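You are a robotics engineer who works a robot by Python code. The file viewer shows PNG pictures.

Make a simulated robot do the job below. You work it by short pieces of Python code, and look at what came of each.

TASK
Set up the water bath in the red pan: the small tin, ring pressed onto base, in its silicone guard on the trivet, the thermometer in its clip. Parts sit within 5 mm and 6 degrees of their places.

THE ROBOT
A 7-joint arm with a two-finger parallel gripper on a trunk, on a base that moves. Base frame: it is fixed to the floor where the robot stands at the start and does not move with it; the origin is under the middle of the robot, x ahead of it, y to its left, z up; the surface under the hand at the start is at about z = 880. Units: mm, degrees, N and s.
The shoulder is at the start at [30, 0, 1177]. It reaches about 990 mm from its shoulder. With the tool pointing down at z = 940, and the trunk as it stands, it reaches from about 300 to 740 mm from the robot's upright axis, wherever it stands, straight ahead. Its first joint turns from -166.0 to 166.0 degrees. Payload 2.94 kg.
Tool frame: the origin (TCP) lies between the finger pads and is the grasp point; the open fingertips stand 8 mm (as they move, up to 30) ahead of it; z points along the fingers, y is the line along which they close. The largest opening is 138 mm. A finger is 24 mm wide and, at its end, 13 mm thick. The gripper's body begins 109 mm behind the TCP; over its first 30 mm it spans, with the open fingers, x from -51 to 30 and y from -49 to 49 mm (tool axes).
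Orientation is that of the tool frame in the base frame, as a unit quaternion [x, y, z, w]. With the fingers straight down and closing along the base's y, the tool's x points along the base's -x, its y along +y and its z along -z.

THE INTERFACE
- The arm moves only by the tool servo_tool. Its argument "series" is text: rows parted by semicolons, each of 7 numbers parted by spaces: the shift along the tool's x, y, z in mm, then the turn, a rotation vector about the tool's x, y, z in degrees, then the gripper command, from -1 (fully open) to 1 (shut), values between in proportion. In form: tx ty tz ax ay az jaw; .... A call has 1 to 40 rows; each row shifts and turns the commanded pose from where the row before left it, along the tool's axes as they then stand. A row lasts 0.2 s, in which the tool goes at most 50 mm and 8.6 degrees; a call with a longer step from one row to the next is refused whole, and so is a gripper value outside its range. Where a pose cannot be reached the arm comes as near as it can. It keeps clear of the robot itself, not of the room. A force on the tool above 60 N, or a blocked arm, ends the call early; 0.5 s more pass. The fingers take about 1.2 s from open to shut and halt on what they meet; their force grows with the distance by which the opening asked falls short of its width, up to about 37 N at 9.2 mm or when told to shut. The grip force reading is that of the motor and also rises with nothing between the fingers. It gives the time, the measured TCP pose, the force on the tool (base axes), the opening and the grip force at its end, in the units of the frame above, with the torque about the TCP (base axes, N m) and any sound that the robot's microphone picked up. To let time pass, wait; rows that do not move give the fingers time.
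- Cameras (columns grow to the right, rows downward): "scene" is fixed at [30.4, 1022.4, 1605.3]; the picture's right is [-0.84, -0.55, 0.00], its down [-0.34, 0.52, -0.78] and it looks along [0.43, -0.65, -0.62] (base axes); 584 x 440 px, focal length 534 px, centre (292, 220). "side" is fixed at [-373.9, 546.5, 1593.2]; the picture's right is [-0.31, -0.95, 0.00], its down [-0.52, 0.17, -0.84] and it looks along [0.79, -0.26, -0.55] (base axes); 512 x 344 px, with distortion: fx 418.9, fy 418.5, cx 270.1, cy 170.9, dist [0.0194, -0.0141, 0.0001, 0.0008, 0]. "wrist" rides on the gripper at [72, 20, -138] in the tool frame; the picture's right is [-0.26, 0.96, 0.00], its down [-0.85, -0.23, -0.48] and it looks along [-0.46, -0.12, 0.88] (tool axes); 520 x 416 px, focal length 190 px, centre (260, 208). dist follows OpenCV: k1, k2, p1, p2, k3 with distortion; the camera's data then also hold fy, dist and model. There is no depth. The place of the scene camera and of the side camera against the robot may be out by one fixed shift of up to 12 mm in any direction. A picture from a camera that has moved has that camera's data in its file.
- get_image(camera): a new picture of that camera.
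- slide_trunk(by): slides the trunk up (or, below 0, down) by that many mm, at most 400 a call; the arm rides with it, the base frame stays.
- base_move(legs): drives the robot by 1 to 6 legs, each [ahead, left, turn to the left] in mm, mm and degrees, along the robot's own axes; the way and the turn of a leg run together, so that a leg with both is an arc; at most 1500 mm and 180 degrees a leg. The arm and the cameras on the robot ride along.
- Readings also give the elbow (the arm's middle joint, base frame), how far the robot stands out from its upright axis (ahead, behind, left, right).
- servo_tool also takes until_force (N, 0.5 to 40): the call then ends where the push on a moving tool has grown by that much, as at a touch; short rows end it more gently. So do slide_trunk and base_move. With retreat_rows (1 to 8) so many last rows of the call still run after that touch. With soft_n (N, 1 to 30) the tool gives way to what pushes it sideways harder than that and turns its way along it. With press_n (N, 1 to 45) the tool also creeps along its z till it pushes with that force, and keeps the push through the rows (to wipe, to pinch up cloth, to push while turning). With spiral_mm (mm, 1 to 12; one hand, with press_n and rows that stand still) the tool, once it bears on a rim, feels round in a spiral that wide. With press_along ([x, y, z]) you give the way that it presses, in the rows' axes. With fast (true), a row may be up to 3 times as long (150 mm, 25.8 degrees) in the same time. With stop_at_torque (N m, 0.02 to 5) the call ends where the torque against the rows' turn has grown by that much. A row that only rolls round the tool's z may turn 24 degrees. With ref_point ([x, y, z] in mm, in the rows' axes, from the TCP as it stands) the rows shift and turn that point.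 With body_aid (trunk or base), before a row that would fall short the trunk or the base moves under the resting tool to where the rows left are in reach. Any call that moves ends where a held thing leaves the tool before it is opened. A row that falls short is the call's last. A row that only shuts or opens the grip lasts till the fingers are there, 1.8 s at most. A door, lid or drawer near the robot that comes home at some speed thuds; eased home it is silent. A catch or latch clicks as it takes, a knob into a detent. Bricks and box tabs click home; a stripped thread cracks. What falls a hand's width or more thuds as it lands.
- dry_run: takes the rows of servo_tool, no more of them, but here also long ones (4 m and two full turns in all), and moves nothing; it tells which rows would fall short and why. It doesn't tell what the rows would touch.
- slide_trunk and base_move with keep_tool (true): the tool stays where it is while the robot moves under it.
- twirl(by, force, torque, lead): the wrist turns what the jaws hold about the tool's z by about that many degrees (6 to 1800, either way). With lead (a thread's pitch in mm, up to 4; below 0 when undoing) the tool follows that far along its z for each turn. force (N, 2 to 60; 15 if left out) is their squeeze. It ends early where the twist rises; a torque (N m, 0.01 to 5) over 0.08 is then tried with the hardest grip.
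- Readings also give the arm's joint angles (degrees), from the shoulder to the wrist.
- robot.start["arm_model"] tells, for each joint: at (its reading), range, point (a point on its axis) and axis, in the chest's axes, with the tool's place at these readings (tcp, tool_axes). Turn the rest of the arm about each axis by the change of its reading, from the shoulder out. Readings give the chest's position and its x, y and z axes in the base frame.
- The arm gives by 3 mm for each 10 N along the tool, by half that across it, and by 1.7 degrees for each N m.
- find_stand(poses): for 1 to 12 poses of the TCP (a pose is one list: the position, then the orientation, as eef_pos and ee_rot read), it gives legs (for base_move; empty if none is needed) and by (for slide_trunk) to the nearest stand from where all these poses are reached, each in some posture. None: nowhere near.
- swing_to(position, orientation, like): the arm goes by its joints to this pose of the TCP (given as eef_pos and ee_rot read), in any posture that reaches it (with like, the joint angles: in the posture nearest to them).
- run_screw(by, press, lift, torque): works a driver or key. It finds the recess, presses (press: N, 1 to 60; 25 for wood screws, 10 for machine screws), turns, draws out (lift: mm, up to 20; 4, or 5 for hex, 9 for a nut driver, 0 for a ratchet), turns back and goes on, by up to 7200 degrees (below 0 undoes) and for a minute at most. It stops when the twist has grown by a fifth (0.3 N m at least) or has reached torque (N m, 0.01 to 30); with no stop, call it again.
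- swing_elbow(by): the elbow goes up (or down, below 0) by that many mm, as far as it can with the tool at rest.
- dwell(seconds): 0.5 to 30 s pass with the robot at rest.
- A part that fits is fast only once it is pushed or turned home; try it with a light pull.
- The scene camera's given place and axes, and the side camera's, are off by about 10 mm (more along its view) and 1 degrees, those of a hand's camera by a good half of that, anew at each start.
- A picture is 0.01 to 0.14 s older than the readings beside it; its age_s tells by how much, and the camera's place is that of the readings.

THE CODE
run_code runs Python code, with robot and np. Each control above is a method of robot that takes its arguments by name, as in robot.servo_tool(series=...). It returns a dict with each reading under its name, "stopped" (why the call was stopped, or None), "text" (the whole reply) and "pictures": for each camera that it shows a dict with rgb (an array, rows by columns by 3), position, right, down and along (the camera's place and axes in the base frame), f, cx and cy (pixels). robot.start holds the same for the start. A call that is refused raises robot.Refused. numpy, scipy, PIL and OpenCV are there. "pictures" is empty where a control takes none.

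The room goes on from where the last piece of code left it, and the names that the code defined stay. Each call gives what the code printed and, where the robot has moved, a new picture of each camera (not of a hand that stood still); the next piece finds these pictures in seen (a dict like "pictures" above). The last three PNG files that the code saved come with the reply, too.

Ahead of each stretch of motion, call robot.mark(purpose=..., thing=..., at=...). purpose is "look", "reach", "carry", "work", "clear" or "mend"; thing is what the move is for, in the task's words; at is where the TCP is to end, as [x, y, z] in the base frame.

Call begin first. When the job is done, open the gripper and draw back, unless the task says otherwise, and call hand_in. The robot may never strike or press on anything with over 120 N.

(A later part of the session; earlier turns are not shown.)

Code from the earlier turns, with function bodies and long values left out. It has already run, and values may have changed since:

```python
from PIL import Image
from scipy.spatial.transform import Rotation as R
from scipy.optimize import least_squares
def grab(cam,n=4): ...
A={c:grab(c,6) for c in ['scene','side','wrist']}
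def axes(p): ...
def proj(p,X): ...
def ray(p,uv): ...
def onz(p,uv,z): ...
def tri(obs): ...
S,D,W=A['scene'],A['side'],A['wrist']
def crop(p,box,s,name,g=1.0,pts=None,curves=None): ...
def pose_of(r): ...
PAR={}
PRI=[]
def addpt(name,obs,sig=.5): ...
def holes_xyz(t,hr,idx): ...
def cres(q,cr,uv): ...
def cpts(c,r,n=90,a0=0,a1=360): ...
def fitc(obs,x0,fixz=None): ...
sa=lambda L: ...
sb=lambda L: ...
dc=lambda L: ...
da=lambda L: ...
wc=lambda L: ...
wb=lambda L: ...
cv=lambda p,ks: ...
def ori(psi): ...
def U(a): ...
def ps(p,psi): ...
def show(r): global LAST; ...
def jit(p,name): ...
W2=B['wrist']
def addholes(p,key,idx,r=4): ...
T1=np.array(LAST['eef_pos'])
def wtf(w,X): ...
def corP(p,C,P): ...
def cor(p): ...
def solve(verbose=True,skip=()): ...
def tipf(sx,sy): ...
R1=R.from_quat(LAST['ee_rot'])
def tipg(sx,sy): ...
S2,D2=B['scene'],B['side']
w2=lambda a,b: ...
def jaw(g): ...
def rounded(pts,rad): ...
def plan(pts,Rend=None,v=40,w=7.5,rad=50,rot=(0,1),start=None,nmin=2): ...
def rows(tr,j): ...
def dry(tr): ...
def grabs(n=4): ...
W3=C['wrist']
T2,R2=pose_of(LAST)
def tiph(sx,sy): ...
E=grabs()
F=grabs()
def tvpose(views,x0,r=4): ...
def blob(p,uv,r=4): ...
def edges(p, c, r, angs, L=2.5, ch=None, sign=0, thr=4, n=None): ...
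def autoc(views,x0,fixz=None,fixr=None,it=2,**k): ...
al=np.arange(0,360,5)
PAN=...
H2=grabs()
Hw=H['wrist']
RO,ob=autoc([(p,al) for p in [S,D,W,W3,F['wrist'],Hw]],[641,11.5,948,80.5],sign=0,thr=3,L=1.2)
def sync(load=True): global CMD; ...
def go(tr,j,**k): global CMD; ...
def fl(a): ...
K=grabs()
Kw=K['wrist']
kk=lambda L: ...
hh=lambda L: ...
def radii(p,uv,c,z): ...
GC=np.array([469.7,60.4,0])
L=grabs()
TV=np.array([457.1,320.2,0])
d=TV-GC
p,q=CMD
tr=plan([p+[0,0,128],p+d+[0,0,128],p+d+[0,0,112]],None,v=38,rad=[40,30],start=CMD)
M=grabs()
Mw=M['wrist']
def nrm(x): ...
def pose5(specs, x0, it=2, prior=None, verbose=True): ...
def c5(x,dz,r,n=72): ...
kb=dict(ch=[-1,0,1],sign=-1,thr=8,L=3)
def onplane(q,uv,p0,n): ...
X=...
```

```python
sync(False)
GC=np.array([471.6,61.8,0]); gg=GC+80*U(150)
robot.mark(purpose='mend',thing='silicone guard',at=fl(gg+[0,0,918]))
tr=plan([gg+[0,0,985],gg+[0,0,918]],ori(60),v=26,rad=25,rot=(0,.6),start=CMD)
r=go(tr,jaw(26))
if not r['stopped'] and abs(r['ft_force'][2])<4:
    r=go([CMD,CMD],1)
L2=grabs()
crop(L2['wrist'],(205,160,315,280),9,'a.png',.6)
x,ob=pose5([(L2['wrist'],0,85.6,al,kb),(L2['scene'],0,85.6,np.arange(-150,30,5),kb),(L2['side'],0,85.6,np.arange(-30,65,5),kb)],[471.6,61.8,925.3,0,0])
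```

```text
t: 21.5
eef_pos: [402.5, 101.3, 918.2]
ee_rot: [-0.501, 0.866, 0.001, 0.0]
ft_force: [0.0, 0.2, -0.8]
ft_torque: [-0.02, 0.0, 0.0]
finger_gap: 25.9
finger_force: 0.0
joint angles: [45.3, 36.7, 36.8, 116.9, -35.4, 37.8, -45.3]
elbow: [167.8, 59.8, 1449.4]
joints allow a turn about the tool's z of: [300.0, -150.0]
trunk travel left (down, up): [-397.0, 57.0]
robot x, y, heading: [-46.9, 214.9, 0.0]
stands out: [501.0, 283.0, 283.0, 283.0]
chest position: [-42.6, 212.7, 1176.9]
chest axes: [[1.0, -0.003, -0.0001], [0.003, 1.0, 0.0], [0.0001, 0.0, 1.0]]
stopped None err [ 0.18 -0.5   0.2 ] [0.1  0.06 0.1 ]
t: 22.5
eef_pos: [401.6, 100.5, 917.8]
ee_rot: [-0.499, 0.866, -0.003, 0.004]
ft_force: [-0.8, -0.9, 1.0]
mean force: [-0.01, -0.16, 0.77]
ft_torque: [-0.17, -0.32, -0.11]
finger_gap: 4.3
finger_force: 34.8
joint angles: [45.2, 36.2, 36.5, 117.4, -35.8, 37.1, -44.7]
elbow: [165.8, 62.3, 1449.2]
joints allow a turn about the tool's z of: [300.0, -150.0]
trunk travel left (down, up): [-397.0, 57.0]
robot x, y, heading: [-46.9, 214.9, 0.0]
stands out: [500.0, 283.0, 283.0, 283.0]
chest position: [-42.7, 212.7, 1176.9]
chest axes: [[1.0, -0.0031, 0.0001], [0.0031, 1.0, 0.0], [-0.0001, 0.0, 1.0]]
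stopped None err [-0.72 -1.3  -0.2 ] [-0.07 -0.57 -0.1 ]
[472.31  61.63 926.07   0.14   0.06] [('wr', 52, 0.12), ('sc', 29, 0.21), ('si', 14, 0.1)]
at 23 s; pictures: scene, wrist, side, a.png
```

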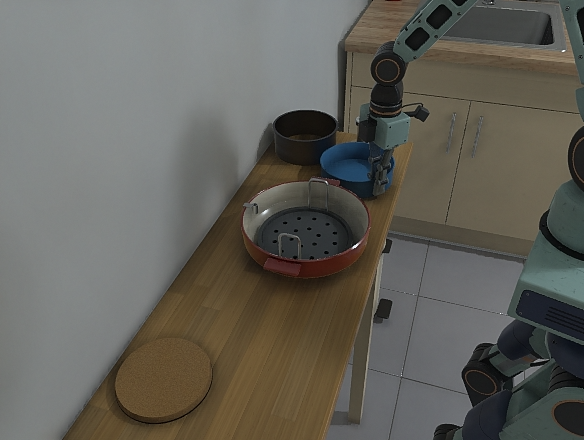

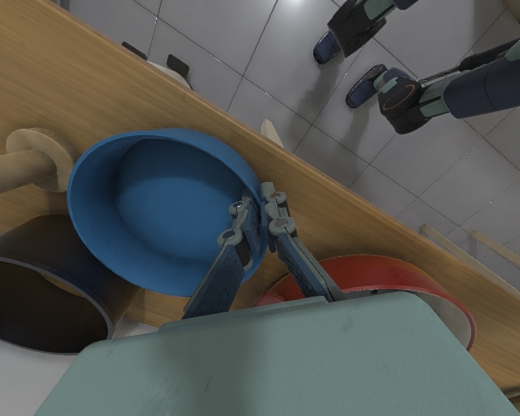

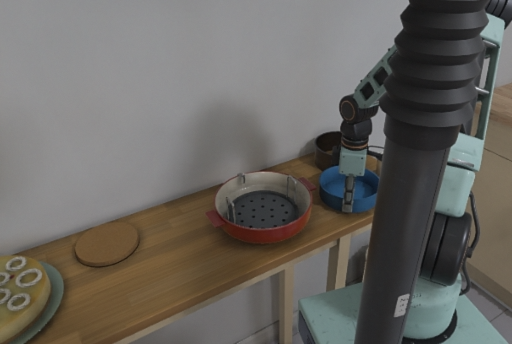

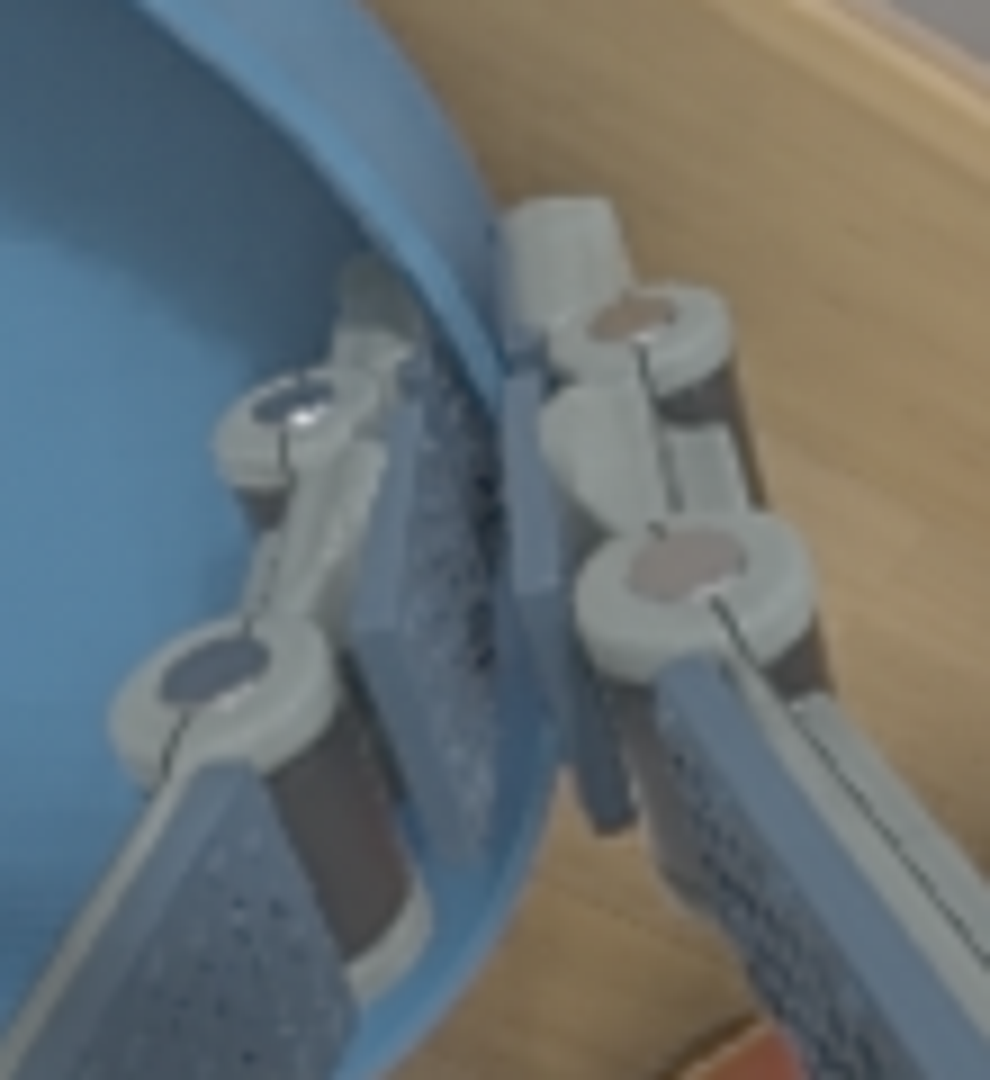

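```python
p,q=CMD
robot.mark(purpose='carry',thing='silicone guard',at=fl(p+(TV-GC)+[0,0,12]))
tr=plan([p+[0,0,25]],q*R.from_euler('x',1.5,degrees=True),v=7,start=CMD)
r=go(tr,1)
N=grabs()
def held(x,rA,rB):
    (pa,qa),(pb,qb)=pose_of(rA),pose_of(rB); d=qb*qa.inv(); n=d.apply(nrm(x)); rv=np.degrees(R.align_vectors([n],[[0,0,1]])[0].as_rotvec())
    return np.r_[pb+d.apply(x[:3]-pa),rv[:2]]
x,ob=pose5([(N['wrist'],0,85.6,al,dict(kb,L=5)),(N['scene'],0,85.6,np.arange(-150,30,5),kb),(N['side'],0,85.6,np.arange(-30,65,5),kb)],[472.3,61.8,950,0,0],it=3); GX=x; GR=LAST
crop(N['wrist'],(40,80,330,330),4,'a.png',.6,curves=[proj(cor(N['wrist']),c5(x,0,85.6))])
```

```text
t: 24.1
eef_pos: [401.4, 100.6, 944.1]
ee_rot: [-0.502, 0.865, -0.009, 0.005]
ft_force: [0.4, -0.5, -0.7]
ft_torque: [0.08, 0.12, 0.02]
finger_gap: 3.9
finger_force: 34.9
joint angles: [46.7, 32.9, 38.7, 117.9, -33.4, 39.1, -46.4]
elbow: [150.0, 68.1, 1464.5]
joints allow a turn about the tool's z of: [300.0, -150.0]
trunk travel left (down, up): [-397.0, 57.0]
robot x, y, heading: [-46.9, 214.9, 0.0]
stands out: [499.0, 283.0, 283.0, 283.0]
chest position: [-42.6, 212.7, 1176.9]
chest axes: [[1.0, -0.003, 0.0], [0.003, 1.0, 0.0001], [0.0, -0.0001, 1.0]]
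stopped None err [-0.92 -1.2   1.1 ] [0.14 0.29 0.26]
[471.65  62.55 950.91  -0.31  -0.16] [('wr', 51, 0.1), ('sc', 28, 0.1), ('si', 13, 0.1)]
at 24 s; pictures: scene, wrist, side, a.png
```

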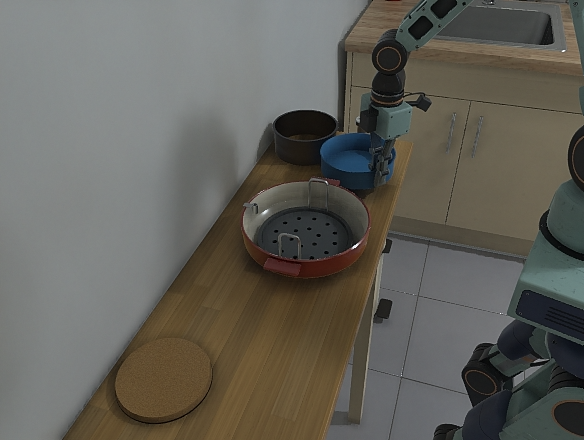

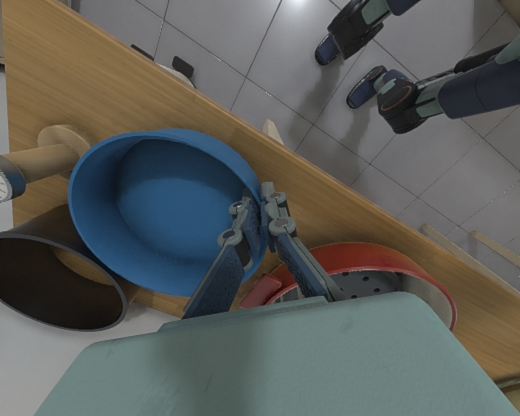

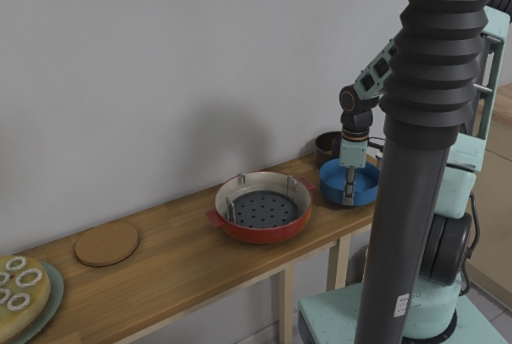

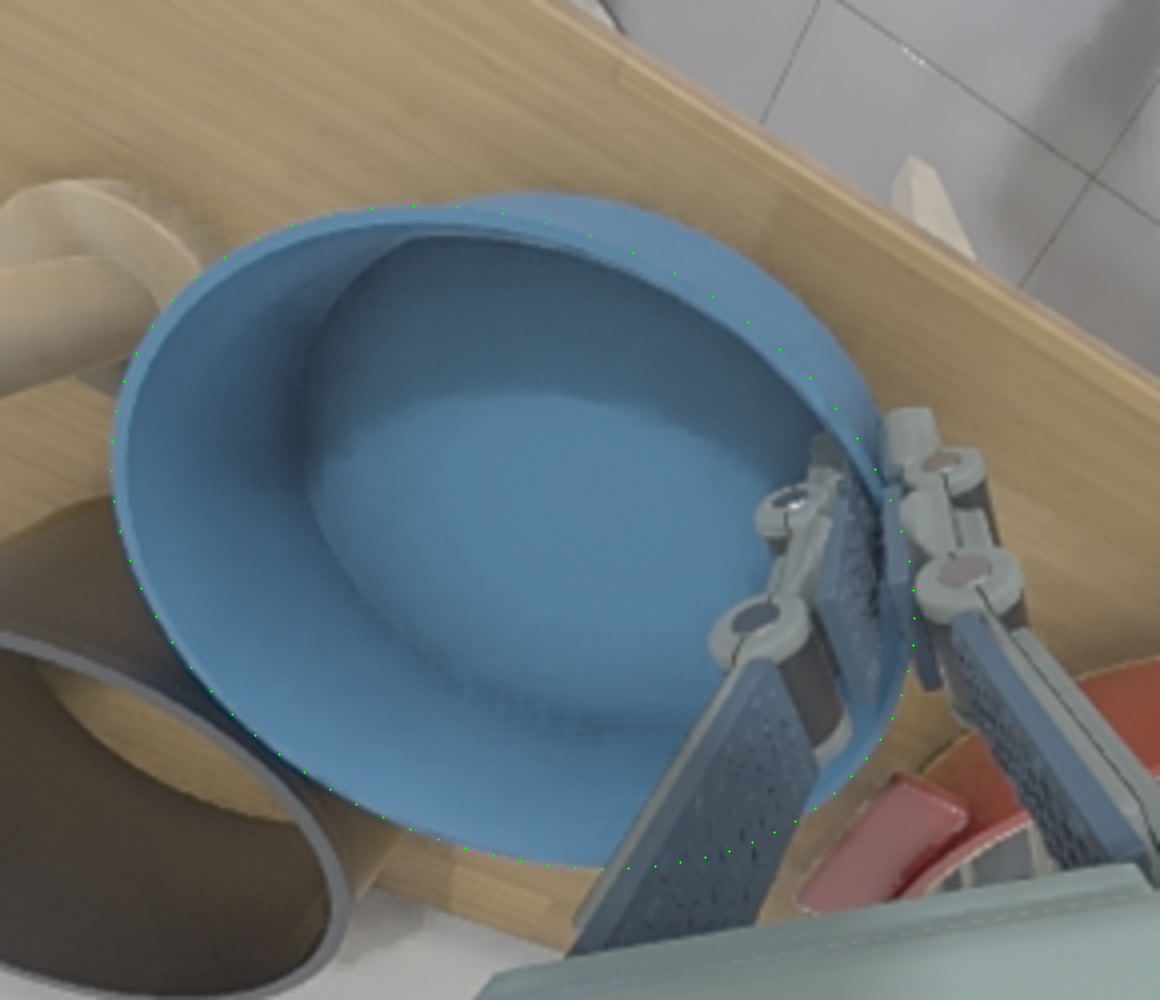

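```python
sync(); p,q=CMD
d=np.r_[TV[:2]-GX[:2],0]
tr=plan([p+[0,0,96],p+d+[0,0,96],p+d+[0,0,78]],q,v=28,rad=[34,30],start=CMD); print(len(tr))
r=go(tr,1)
O=grabs()
x0=held(GX,GR,LAST); print(x0)
x,ob=pose5([(O['wrist'],0,85.6,al,kb),(O['scene'],0,85.6,np.arange(-150,30,5),kb),(O['side'],0,85.6,np.arange(-100,65,5),kb)],x0,it=3)
x2,ob=pose5([(O['scene'],0,85.6,np.arange(-150,30,5),kb),(O['side'],0,85.6,np.arange(-100,65,5),kb)],x0,prior=[0,0,0,5,5])
crop(O['scene'],(225,120,385,290),6,'b.png',.6,curves=[proj(cor(O['scene']),c5(x,0,85.6)),proj(cor(O['scene']),c5(x,-46,82.5))])
```

```text
16
t: 27.3
eef_pos: [388.2, 357.9, 1021.2]
ee_rot: [-0.501, 0.865, -0.009, 0.006]
ft_force: [-0.7, -0.5, -1.4]
ft_torque: [0.06, 0.09, 0.03]
finger_gap: 3.9
finger_force: 35.1
joint angles: [20.6, 25.5, 49.7, 115.2, -26.8, 49.9, -16.4]
elbow: [158.6, 178.3, 1492.4]
joints allow a turn about the tool's z of: [210.0, -190.0]
trunk travel left (down, up): [-397.0, 57.0]
robot x, y, heading: [-46.9, 214.9, 0.0]
stands out: [485.0, 283.0, 283.0, 283.0]
chest position: [-42.4, 212.7, 1177.1]
chest axes: [[1.0, -0.003, -0.0003], [0.003, 1.0, 0.0], [0.0003, 0.0, 1.0]]
stopped None err [ 1.41 -0.43 -1.11] [ 0.19  0.1  -0.06]
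[ 458.37  319.72 1028.09   -0.25   -0.26]
[ 458.87  319.62 1029.     -0.09    0.15] [('wr', 46, 0.11), ('sc', 24, 0.61), ('si', 25, 0.49)]
[ 459.48  319.25 1029.84   -0.26   -0.26] [('sc', 24, 0.1), ('si', 24, 0.09)]
at 27 s; pictures: scene, wrist, side, b.png
```

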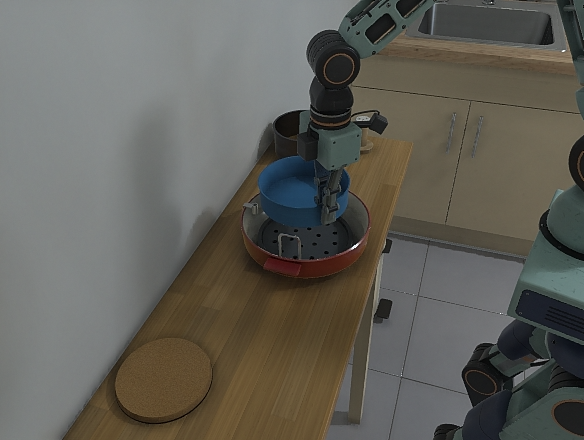

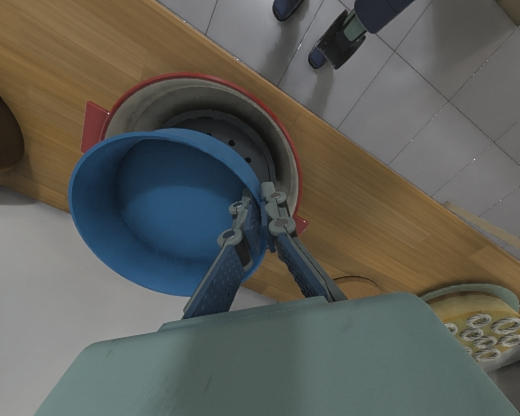

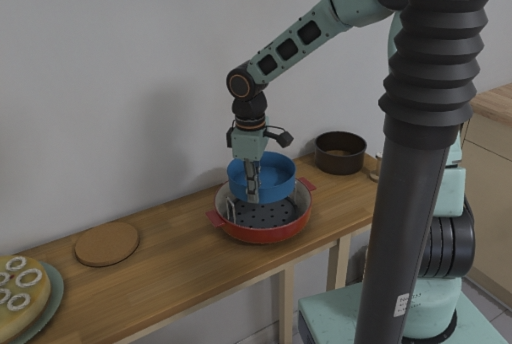

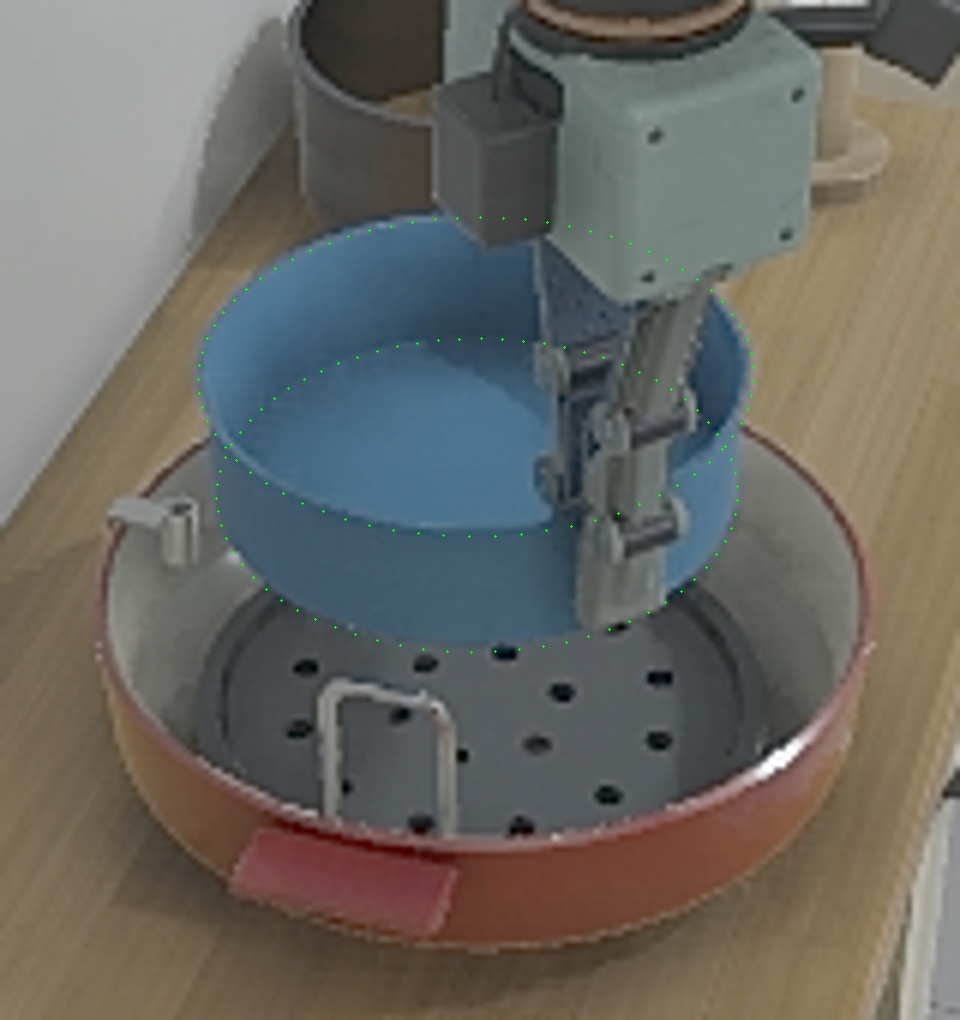

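```python
GX=x; GR=LAST
sync(); p,q=CMD
d=np.array([-2.1,1.0,0])
tr=plan([p+d+[0,0,-14],p+d+[0,0,-79]],q,v=14,rad=8,start=CMD); print(len(tr))
r=go(tr,1)
O=grabs()
x0=held(GX,GR,LAST); print(x0)
x,ob=pose5([(O['wrist'],0,85.6,al,kb)],x0,it=3)
x2,ob=pose5([(O['scene'],0,85.6,np.arange(-150,30,5),kb),(O['side'],0,85.6,np.arange(-100,65,5),kb)],x0,prior=[0,0,0,5,5])
_=autoc([(O['wrist'],np.arange(150,350,4))],PAN,fixr=122.25,ch=[0,1,0],sign=-1,thr=8)
crop(O['wrist'],(0,40,340,330),4,'a.png',.6)
```

```text
9
t: 29.2
eef_pos: [386.2, 359.6, 942.5]
ee_rot: [-0.501, 0.865, -0.009, 0.006]
ft_force: [-0.7, -0.9, -1.4]
ft_torque: [0.06, 0.15, 0.04]
finger_gap: 3.9
finger_force: 34.9
joint angles: [14.2, 34.1, 42.4, 118.4, -37.3, 40.5, -7.6]
elbow: [206.9, 180.0, 1460.1]
joints allow a turn about the tool's z of: [260.0, -190.0]
trunk travel left (down, up): [-397.0, 57.0]
robot x, y, heading: [-47.0, 214.9, 0.0]
stands out: [483.0, 283.0, 283.0, 283.0]
chest position: [-42.5, 212.7, 1176.8]
chest axes: [[1.0, -0.003, -0.0002], [0.003, 1.0, 0.0], [0.0002, 0.0, 1.0]]
stopped None err [-0.    0.63 -0.12] [0.1  0.15 0.05]
[456.87 321.32 950.3   -0.09   0.15]
[456.89 320.93 949.07  -0.13   0.04] [('wr', 58, 0.1)]
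[457.44 319.92 951.03  -0.08   0.15] [('sc', 20, 0.1), ('si', 20, 0.19)]
[456.47 320.01 941.55 122.25] [('wr', 47, 0.09)]
at 29 s; pictures: scene, wrist, side, a.png
```

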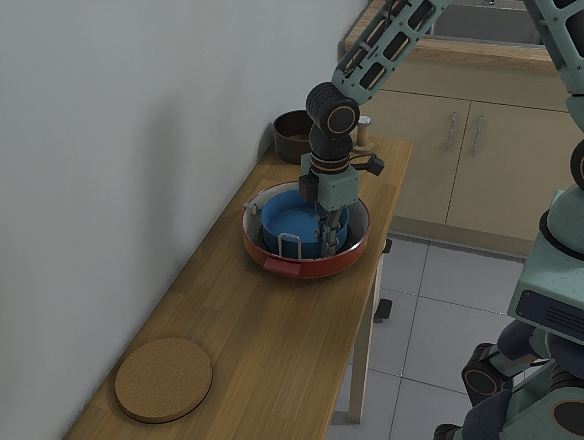

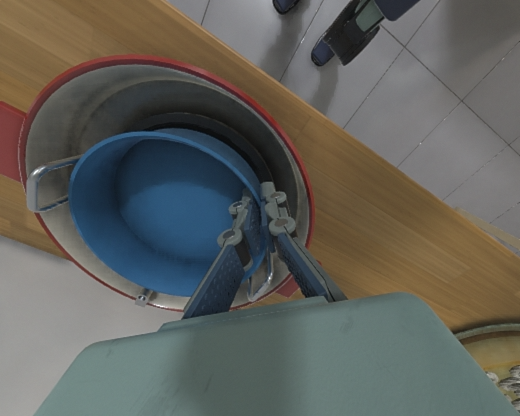

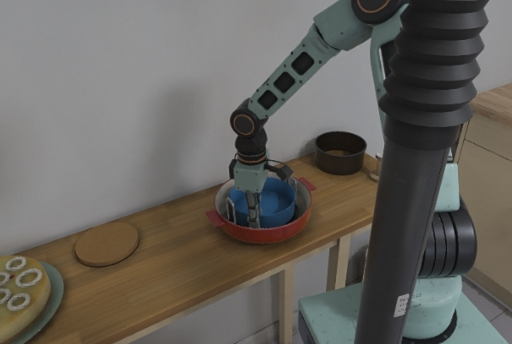

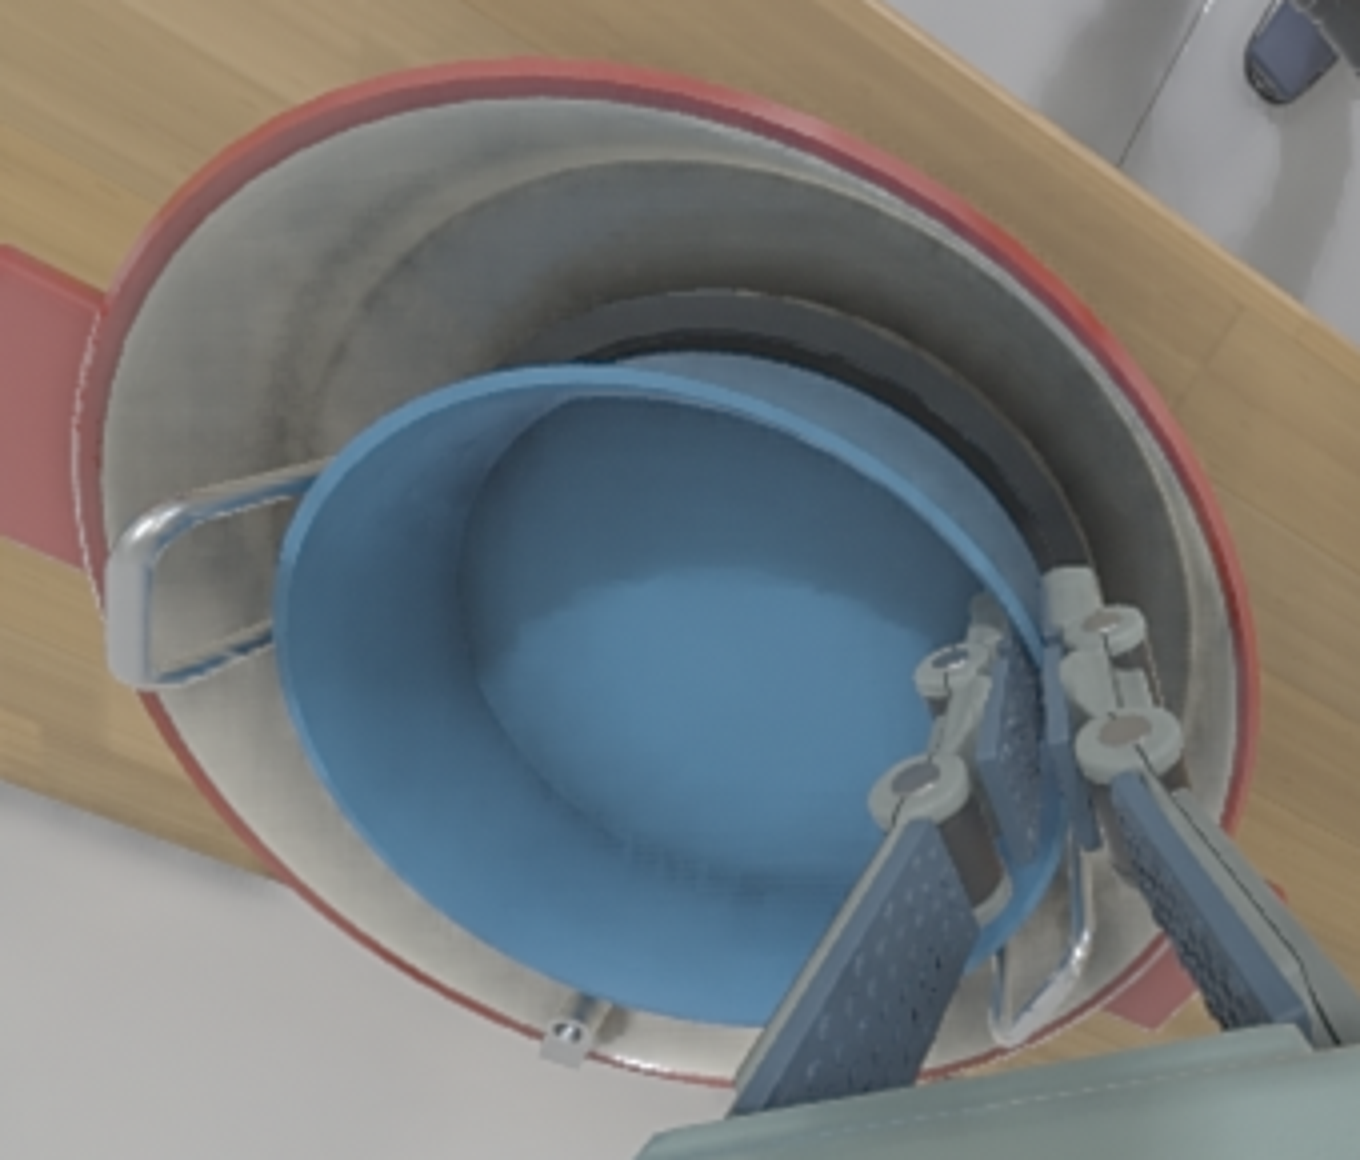

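```python
p,q=CMD
tr=[CMD]+[(p+np.array([0,-.4,-z]),q) for z in [3,6,8.5,10,11.5,13,14.5,16]]
r=go(tr,1,until_force=3.5)
O2=grabs()
x0=held(GX,GR,LAST); print(x0)
x,ob=pose5([(O2['wrist'],0,85.6,al,kb)],x0,it=3)
x2,ob=pose5([(O2['scene'],0,85.6,np.arange(-150,30,5),kb),(O2['side'],0,85.6,np.arange(-100,65,5),kb)],x0,prior=[0,0,0,5,5])
```

```text
t: 31.0
eef_pos: [385.8, 359.2, 931.4]
ee_rot: [-0.501, 0.865, -0.009, 0.007]
ft_force: [0.4, -0.7, 0.5]
ft_torque: [0.09, 0.09, 0.01]
finger_gap: 3.9
finger_force: 34.7
joint angles: [13.1, 35.1, 41.1, 118.6, -38.6, 39.1, -6.5]
elbow: [213.4, 184.3, 1455.2]
joints allow a turn about the tool's z of: [270.0, -190.0]
trunk travel left (down, up): [-397.0, 57.0]
robot x, y, heading: [-46.9, 214.9, 0.0]
stands out: [482.0, 283.0, 283.0, 283.0]
chest position: [-42.7, 212.7, 1176.8]
chest axes: [[1.0, -0.003, 0.0], [0.003, 1.0, 0.0], [0.0, 0.0, 1.0]]
stopped in row 7: the force on the tool changed by as much as was asked; the commanded pose now lies on the row's line, as far along as the tool got
stopped stopped in row 7: the force on the tool changed by as much as was asked; the commanded pose now lies on the row's line, as far along as the tool got err [-0.4   0.62  4.78] [0.16 0.05 0.05]
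[456.46 320.92 939.29  -0.03   0.06]
[456.45 320.73 940.29   0.01  -0.1 ] [('wr', 57, 0.01)]
[456.61 320.29 941.27  -0.03   0.06] [('sc', 20, 0.08), ('si', 20, 0.1)]
at 31 s; pictures: scene, wrist, side
```

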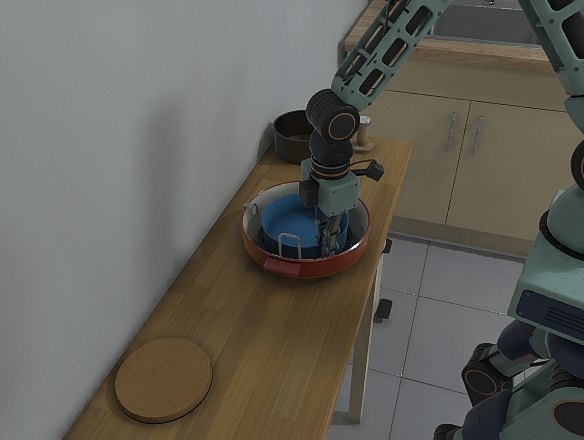

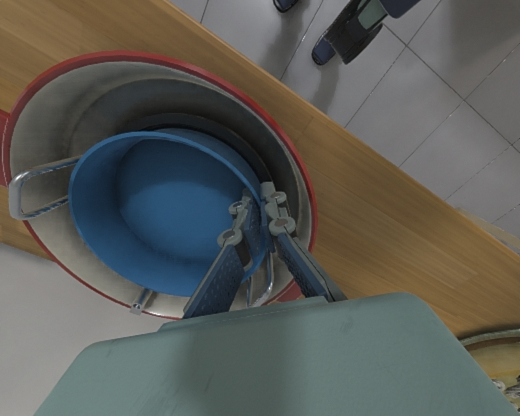

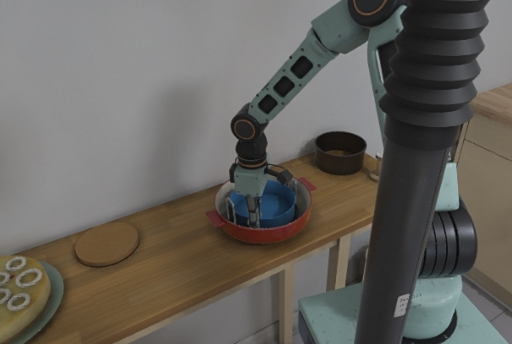

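```python
sync(); p,q=CMD
RC=np.array([641.5,10.6,0]); rg=RC+76.3*U(150)
robot.mark(purpose='clear',thing='silicone guard',at=fl(p))
go([CMD,CMD],jaw(22))
sync(False); p,q=CMD
robot.mark(purpose='reach',thing='ring',at=fl(rg+[0,0,953]))
tr=plan([[p[0]-1,p[1]+.5,1036],rg+[0,0,1030],rg+[0,0,996]],ori(60),v=38,rad=[36,50],rot=(.2,.9),start=CMD); print(len(tr))
r=go(tr,[jaw(22)]*4+[jaw(28)]*(len(tr)-5))
Q=grabs(); Qw=Q['wrist']
GP,ob=autoc([(Q['scene'],np.arange(-150,30,5)),(Q['side'],np.arange(-100,65,5))],[456.6,320.4,940,85.6],ch=[-1,0,1],sign=-1,thr=8,fixr=85.6)
_=autoc([(M['scene'],np.arange(-150,30,5)),(M['side'],np.arange(-30,65,5))],[472,61,925.3,85.6],ch=[-1,0,1],sign=-1,thr=8,fixr=85.6)
crop(Qw,(90,40,330,300),5,'a.png',.55,curves=[proj(cor(Qw),cpts(RO[:3],RO[3],60))])
crop(Q['scene'],(230,165,385,290),7,'b.png',.6)
```

```text
t: 31.8
eef_pos: [385.8, 359.2, 931.3]
ee_rot: [-0.501, 0.865, -0.009, 0.007]
ft_force: [0.5, 0.5, 0.1]
mean force: [0.07, 0.07, 0.13]
ft_torque: [0.0, 0.0, -0.03]
finger_gap: 22.0
finger_force: 0.0
joint angles: [13.1, 35.1, 41.1, 118.6, -38.5, 39.1, -6.5]
elbow: [213.4, 184.3, 1455.2]
joints allow a turn about the tool's z of: [270.0, -190.0]
trunk travel left (down, up): [-397.0, 57.0]
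robot x, y, heading: [-46.9, 214.9, 0.0]
stands out: [482.0, 283.0, 283.0, 283.0]
chest position: [-42.6, 212.7, 1176.8]
chest axes: [[1.0, -0.003, 0.0], [0.003, 1.0, 0.0], [0.0, 0.0, 1.0]]
stopped None err [ 0.06 -0.11  0.05] [0.15 0.15 0.02]
16
t: 35.2
eef_pos: [576.7, 48.4, 997.1]
ee_rot: [-0.498, 0.867, -0.001, 0.0]
ft_force: [0.3, 0.7, 0.5]
ft_torque: [-0.02, -0.01, 0.0]
finger_gap: 28.0
finger_force: 0.1
joint angles: [36.9, 52.4, 39.4, 70.9, -33.1, 67.7, -56.4]
elbow: [242.9, 48.4, 1375.8]
joints allow a turn about the tool's z of: [270.0, -130.0]
trunk travel left (down, up): [-397.0, 57.0]
robot x, y, heading: [-47.0, 214.9, 0.0]
stands out: [676.0, 283.0, 283.0, 283.0]
chest position: [-43.9, 213.5, 1176.6]
chest axes: [[1.0, -0.003, 0.0], [0.003, 1.0, 0.0], [0.0, 0.0, 1.0]]
stopped None err [ 1.28 -0.35  1.1 ] [-0.1  -0.06 -0.25]
[456.27 320.49 940.83  85.6 ] [('sc', 36, 0.09), ('si', 33, 0.1)]
[471.12  62.28 926.41  85.6 ] [('sc', 35, 0.08), ('si', 15, 0.09)]
at 35 s; pictures: scene, wrist, side, a.png, b.png
```

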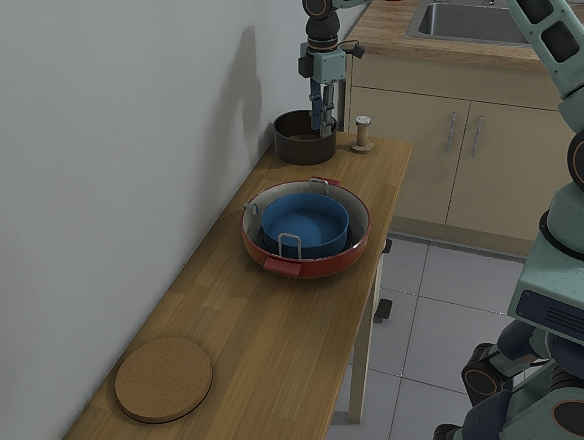

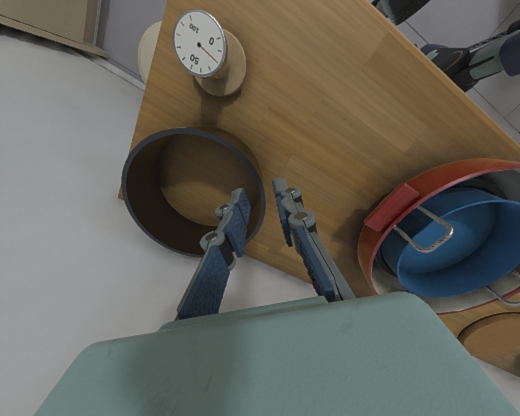

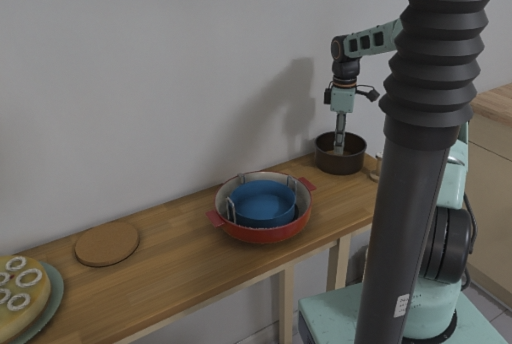

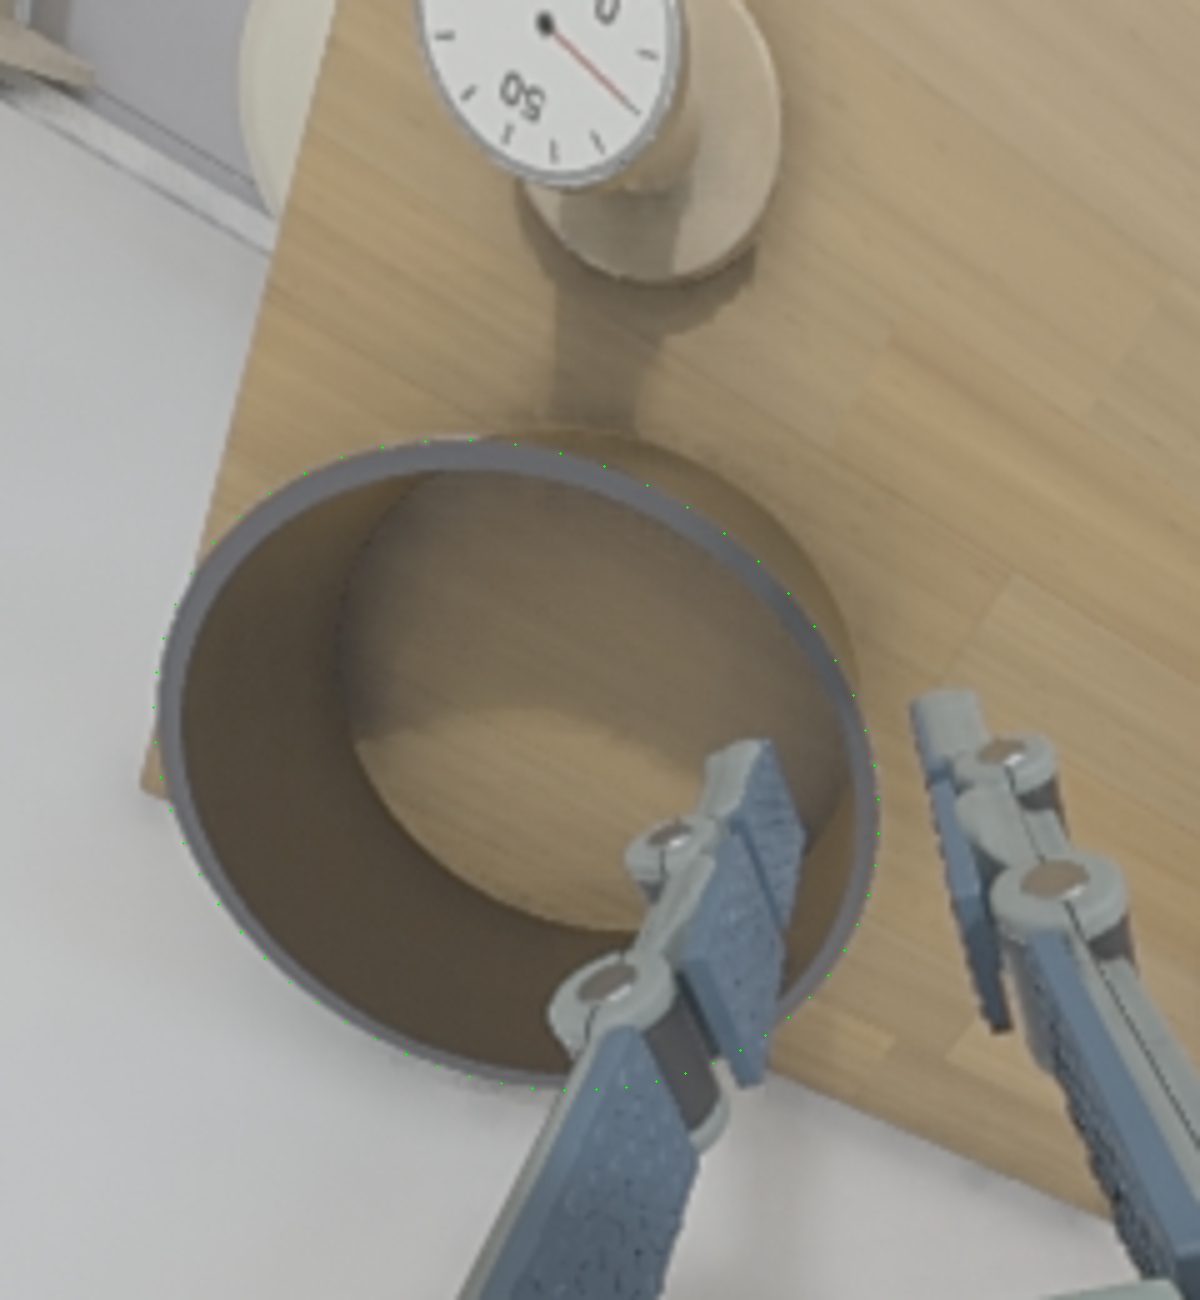

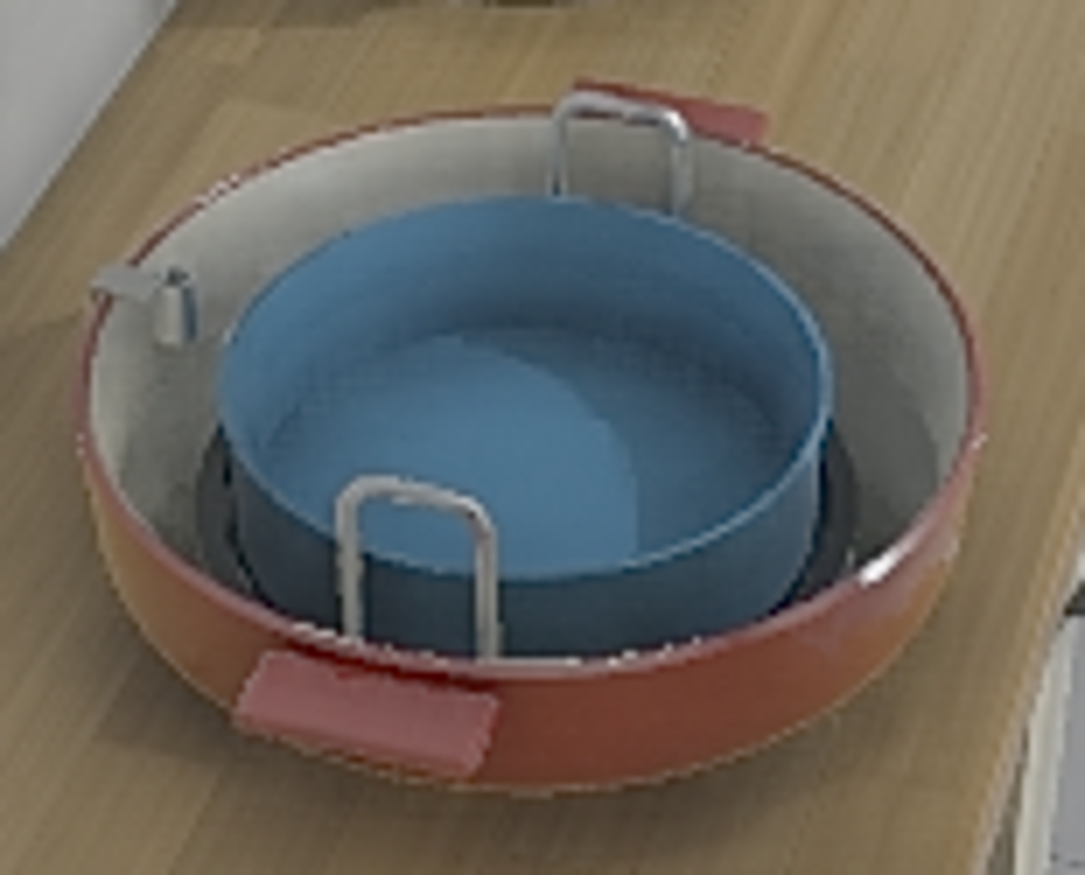

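```python
H2w,Ow,O2w,Nw,Lw,L2w,Fw,Ew=H2['wrist'],O['wrist'],O2['wrist'],N['wrist'],L['wrist'],L2['wrist'],F['wrist'],E['wrist']
def jit(p,name):
    p['jit']=name; PAR[name]=np.zeros(6); PRI.append(lambda P,n=name:P[n]/[.5,.5,.5,.1,.1,.1])
for p,n in[(Ew,'jE'),(Fw,'jF'),(Hw,'jH'),(H2w,'jH2'),(Kw,'jK'),(Mw,'jM'),(Ow,'jO'),(O2w,'jO2'),(Qw,'jQ')]: jit(p,n)
def tile(items,name,half=14,s=12,g=.7,cols=4):
    ims=[]
    for p,X in items:
        u=proj(cor(p),X); x0,y0=int(u[0,0])-half,int(u[0,1])-half
        crop(p,(x0,y0,x0+2*half,y0+2*half),s,'/tmp/t.png',g,pts=u); ims.append(np.array(Image.open('/tmp/t.png'))); print(p['cam'],x0,y0,u[0])
    while len(ims)%cols: ims.append(ims[0]*0)
    Image.fromarray(np.vstack([np.hstack(ims[i:i+cols]) for i in range(0,len(ims),cols)])).save(name)
tile([(p,PAR['thermo']) for p in(Hw,Kw,Mw,Qw)]+[(p,PAR['clip']) for p in(W2,Fw,Hw,H2w,Ow,O2w,S,D)],'a.png')
RO2,obO=autoc([(Qw,np.r_[-160:60:4]),(Mw,al),(Kw,al),(Fw,al)],RO,sign=0,thr=3,L=1.5,ch=[-.3,.3,1])
RI2,obI=autoc([(Qw,np.r_[-160:60:4]),(Mw,al),(Kw,al),(Fw,al)],[*RO[:3],75.3],sign=1,thr=3,L=1.5,ch=[-1,0,1.3])
crop(Qw,(110,110,290,270),7,'b.png',.55,curves=[obO[0][2],obI[0][2]])
crop(Mw,(60,155,190,270),9,'c.png',.55,curves=[obO[1][2],obI[1][2]])
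```

```text
wrist -8 240 [  6.6  254.02]
wrist 12 154 [ 26.07 168.17]
wrist 78 124 [ 92.75 138.88]
wrist 187 30 [201.71  44.32]
wrist 243 216 [257.59 230.17]
wrist 184 255 [198.79 269.41]
wrist 342 244 [356.85 258.18]
wrist 348 250 [362.76 264.24]
wrist 127 286 [141.88 300.99]
wrist 123 294 [137.23 308.56]
scene 241 190 [255.23 204.56]
side 228 161 [242.86 175.94]
[641.08  10.67 948.69  79.94] [('wr', 51, 0.14), ('wr', 69, 0.84), ('wr', 47, 0.75), ('wr', 62, 0.29)]
[640.44  11.58 950.44  75.17] [('wr', 51, 0.26), ('wr', 63, 0.54), ('wr', 46, 0.4), ('wr', 67, 0.42)]
at 35 s; pictures: a.png, b.png, c.png
```

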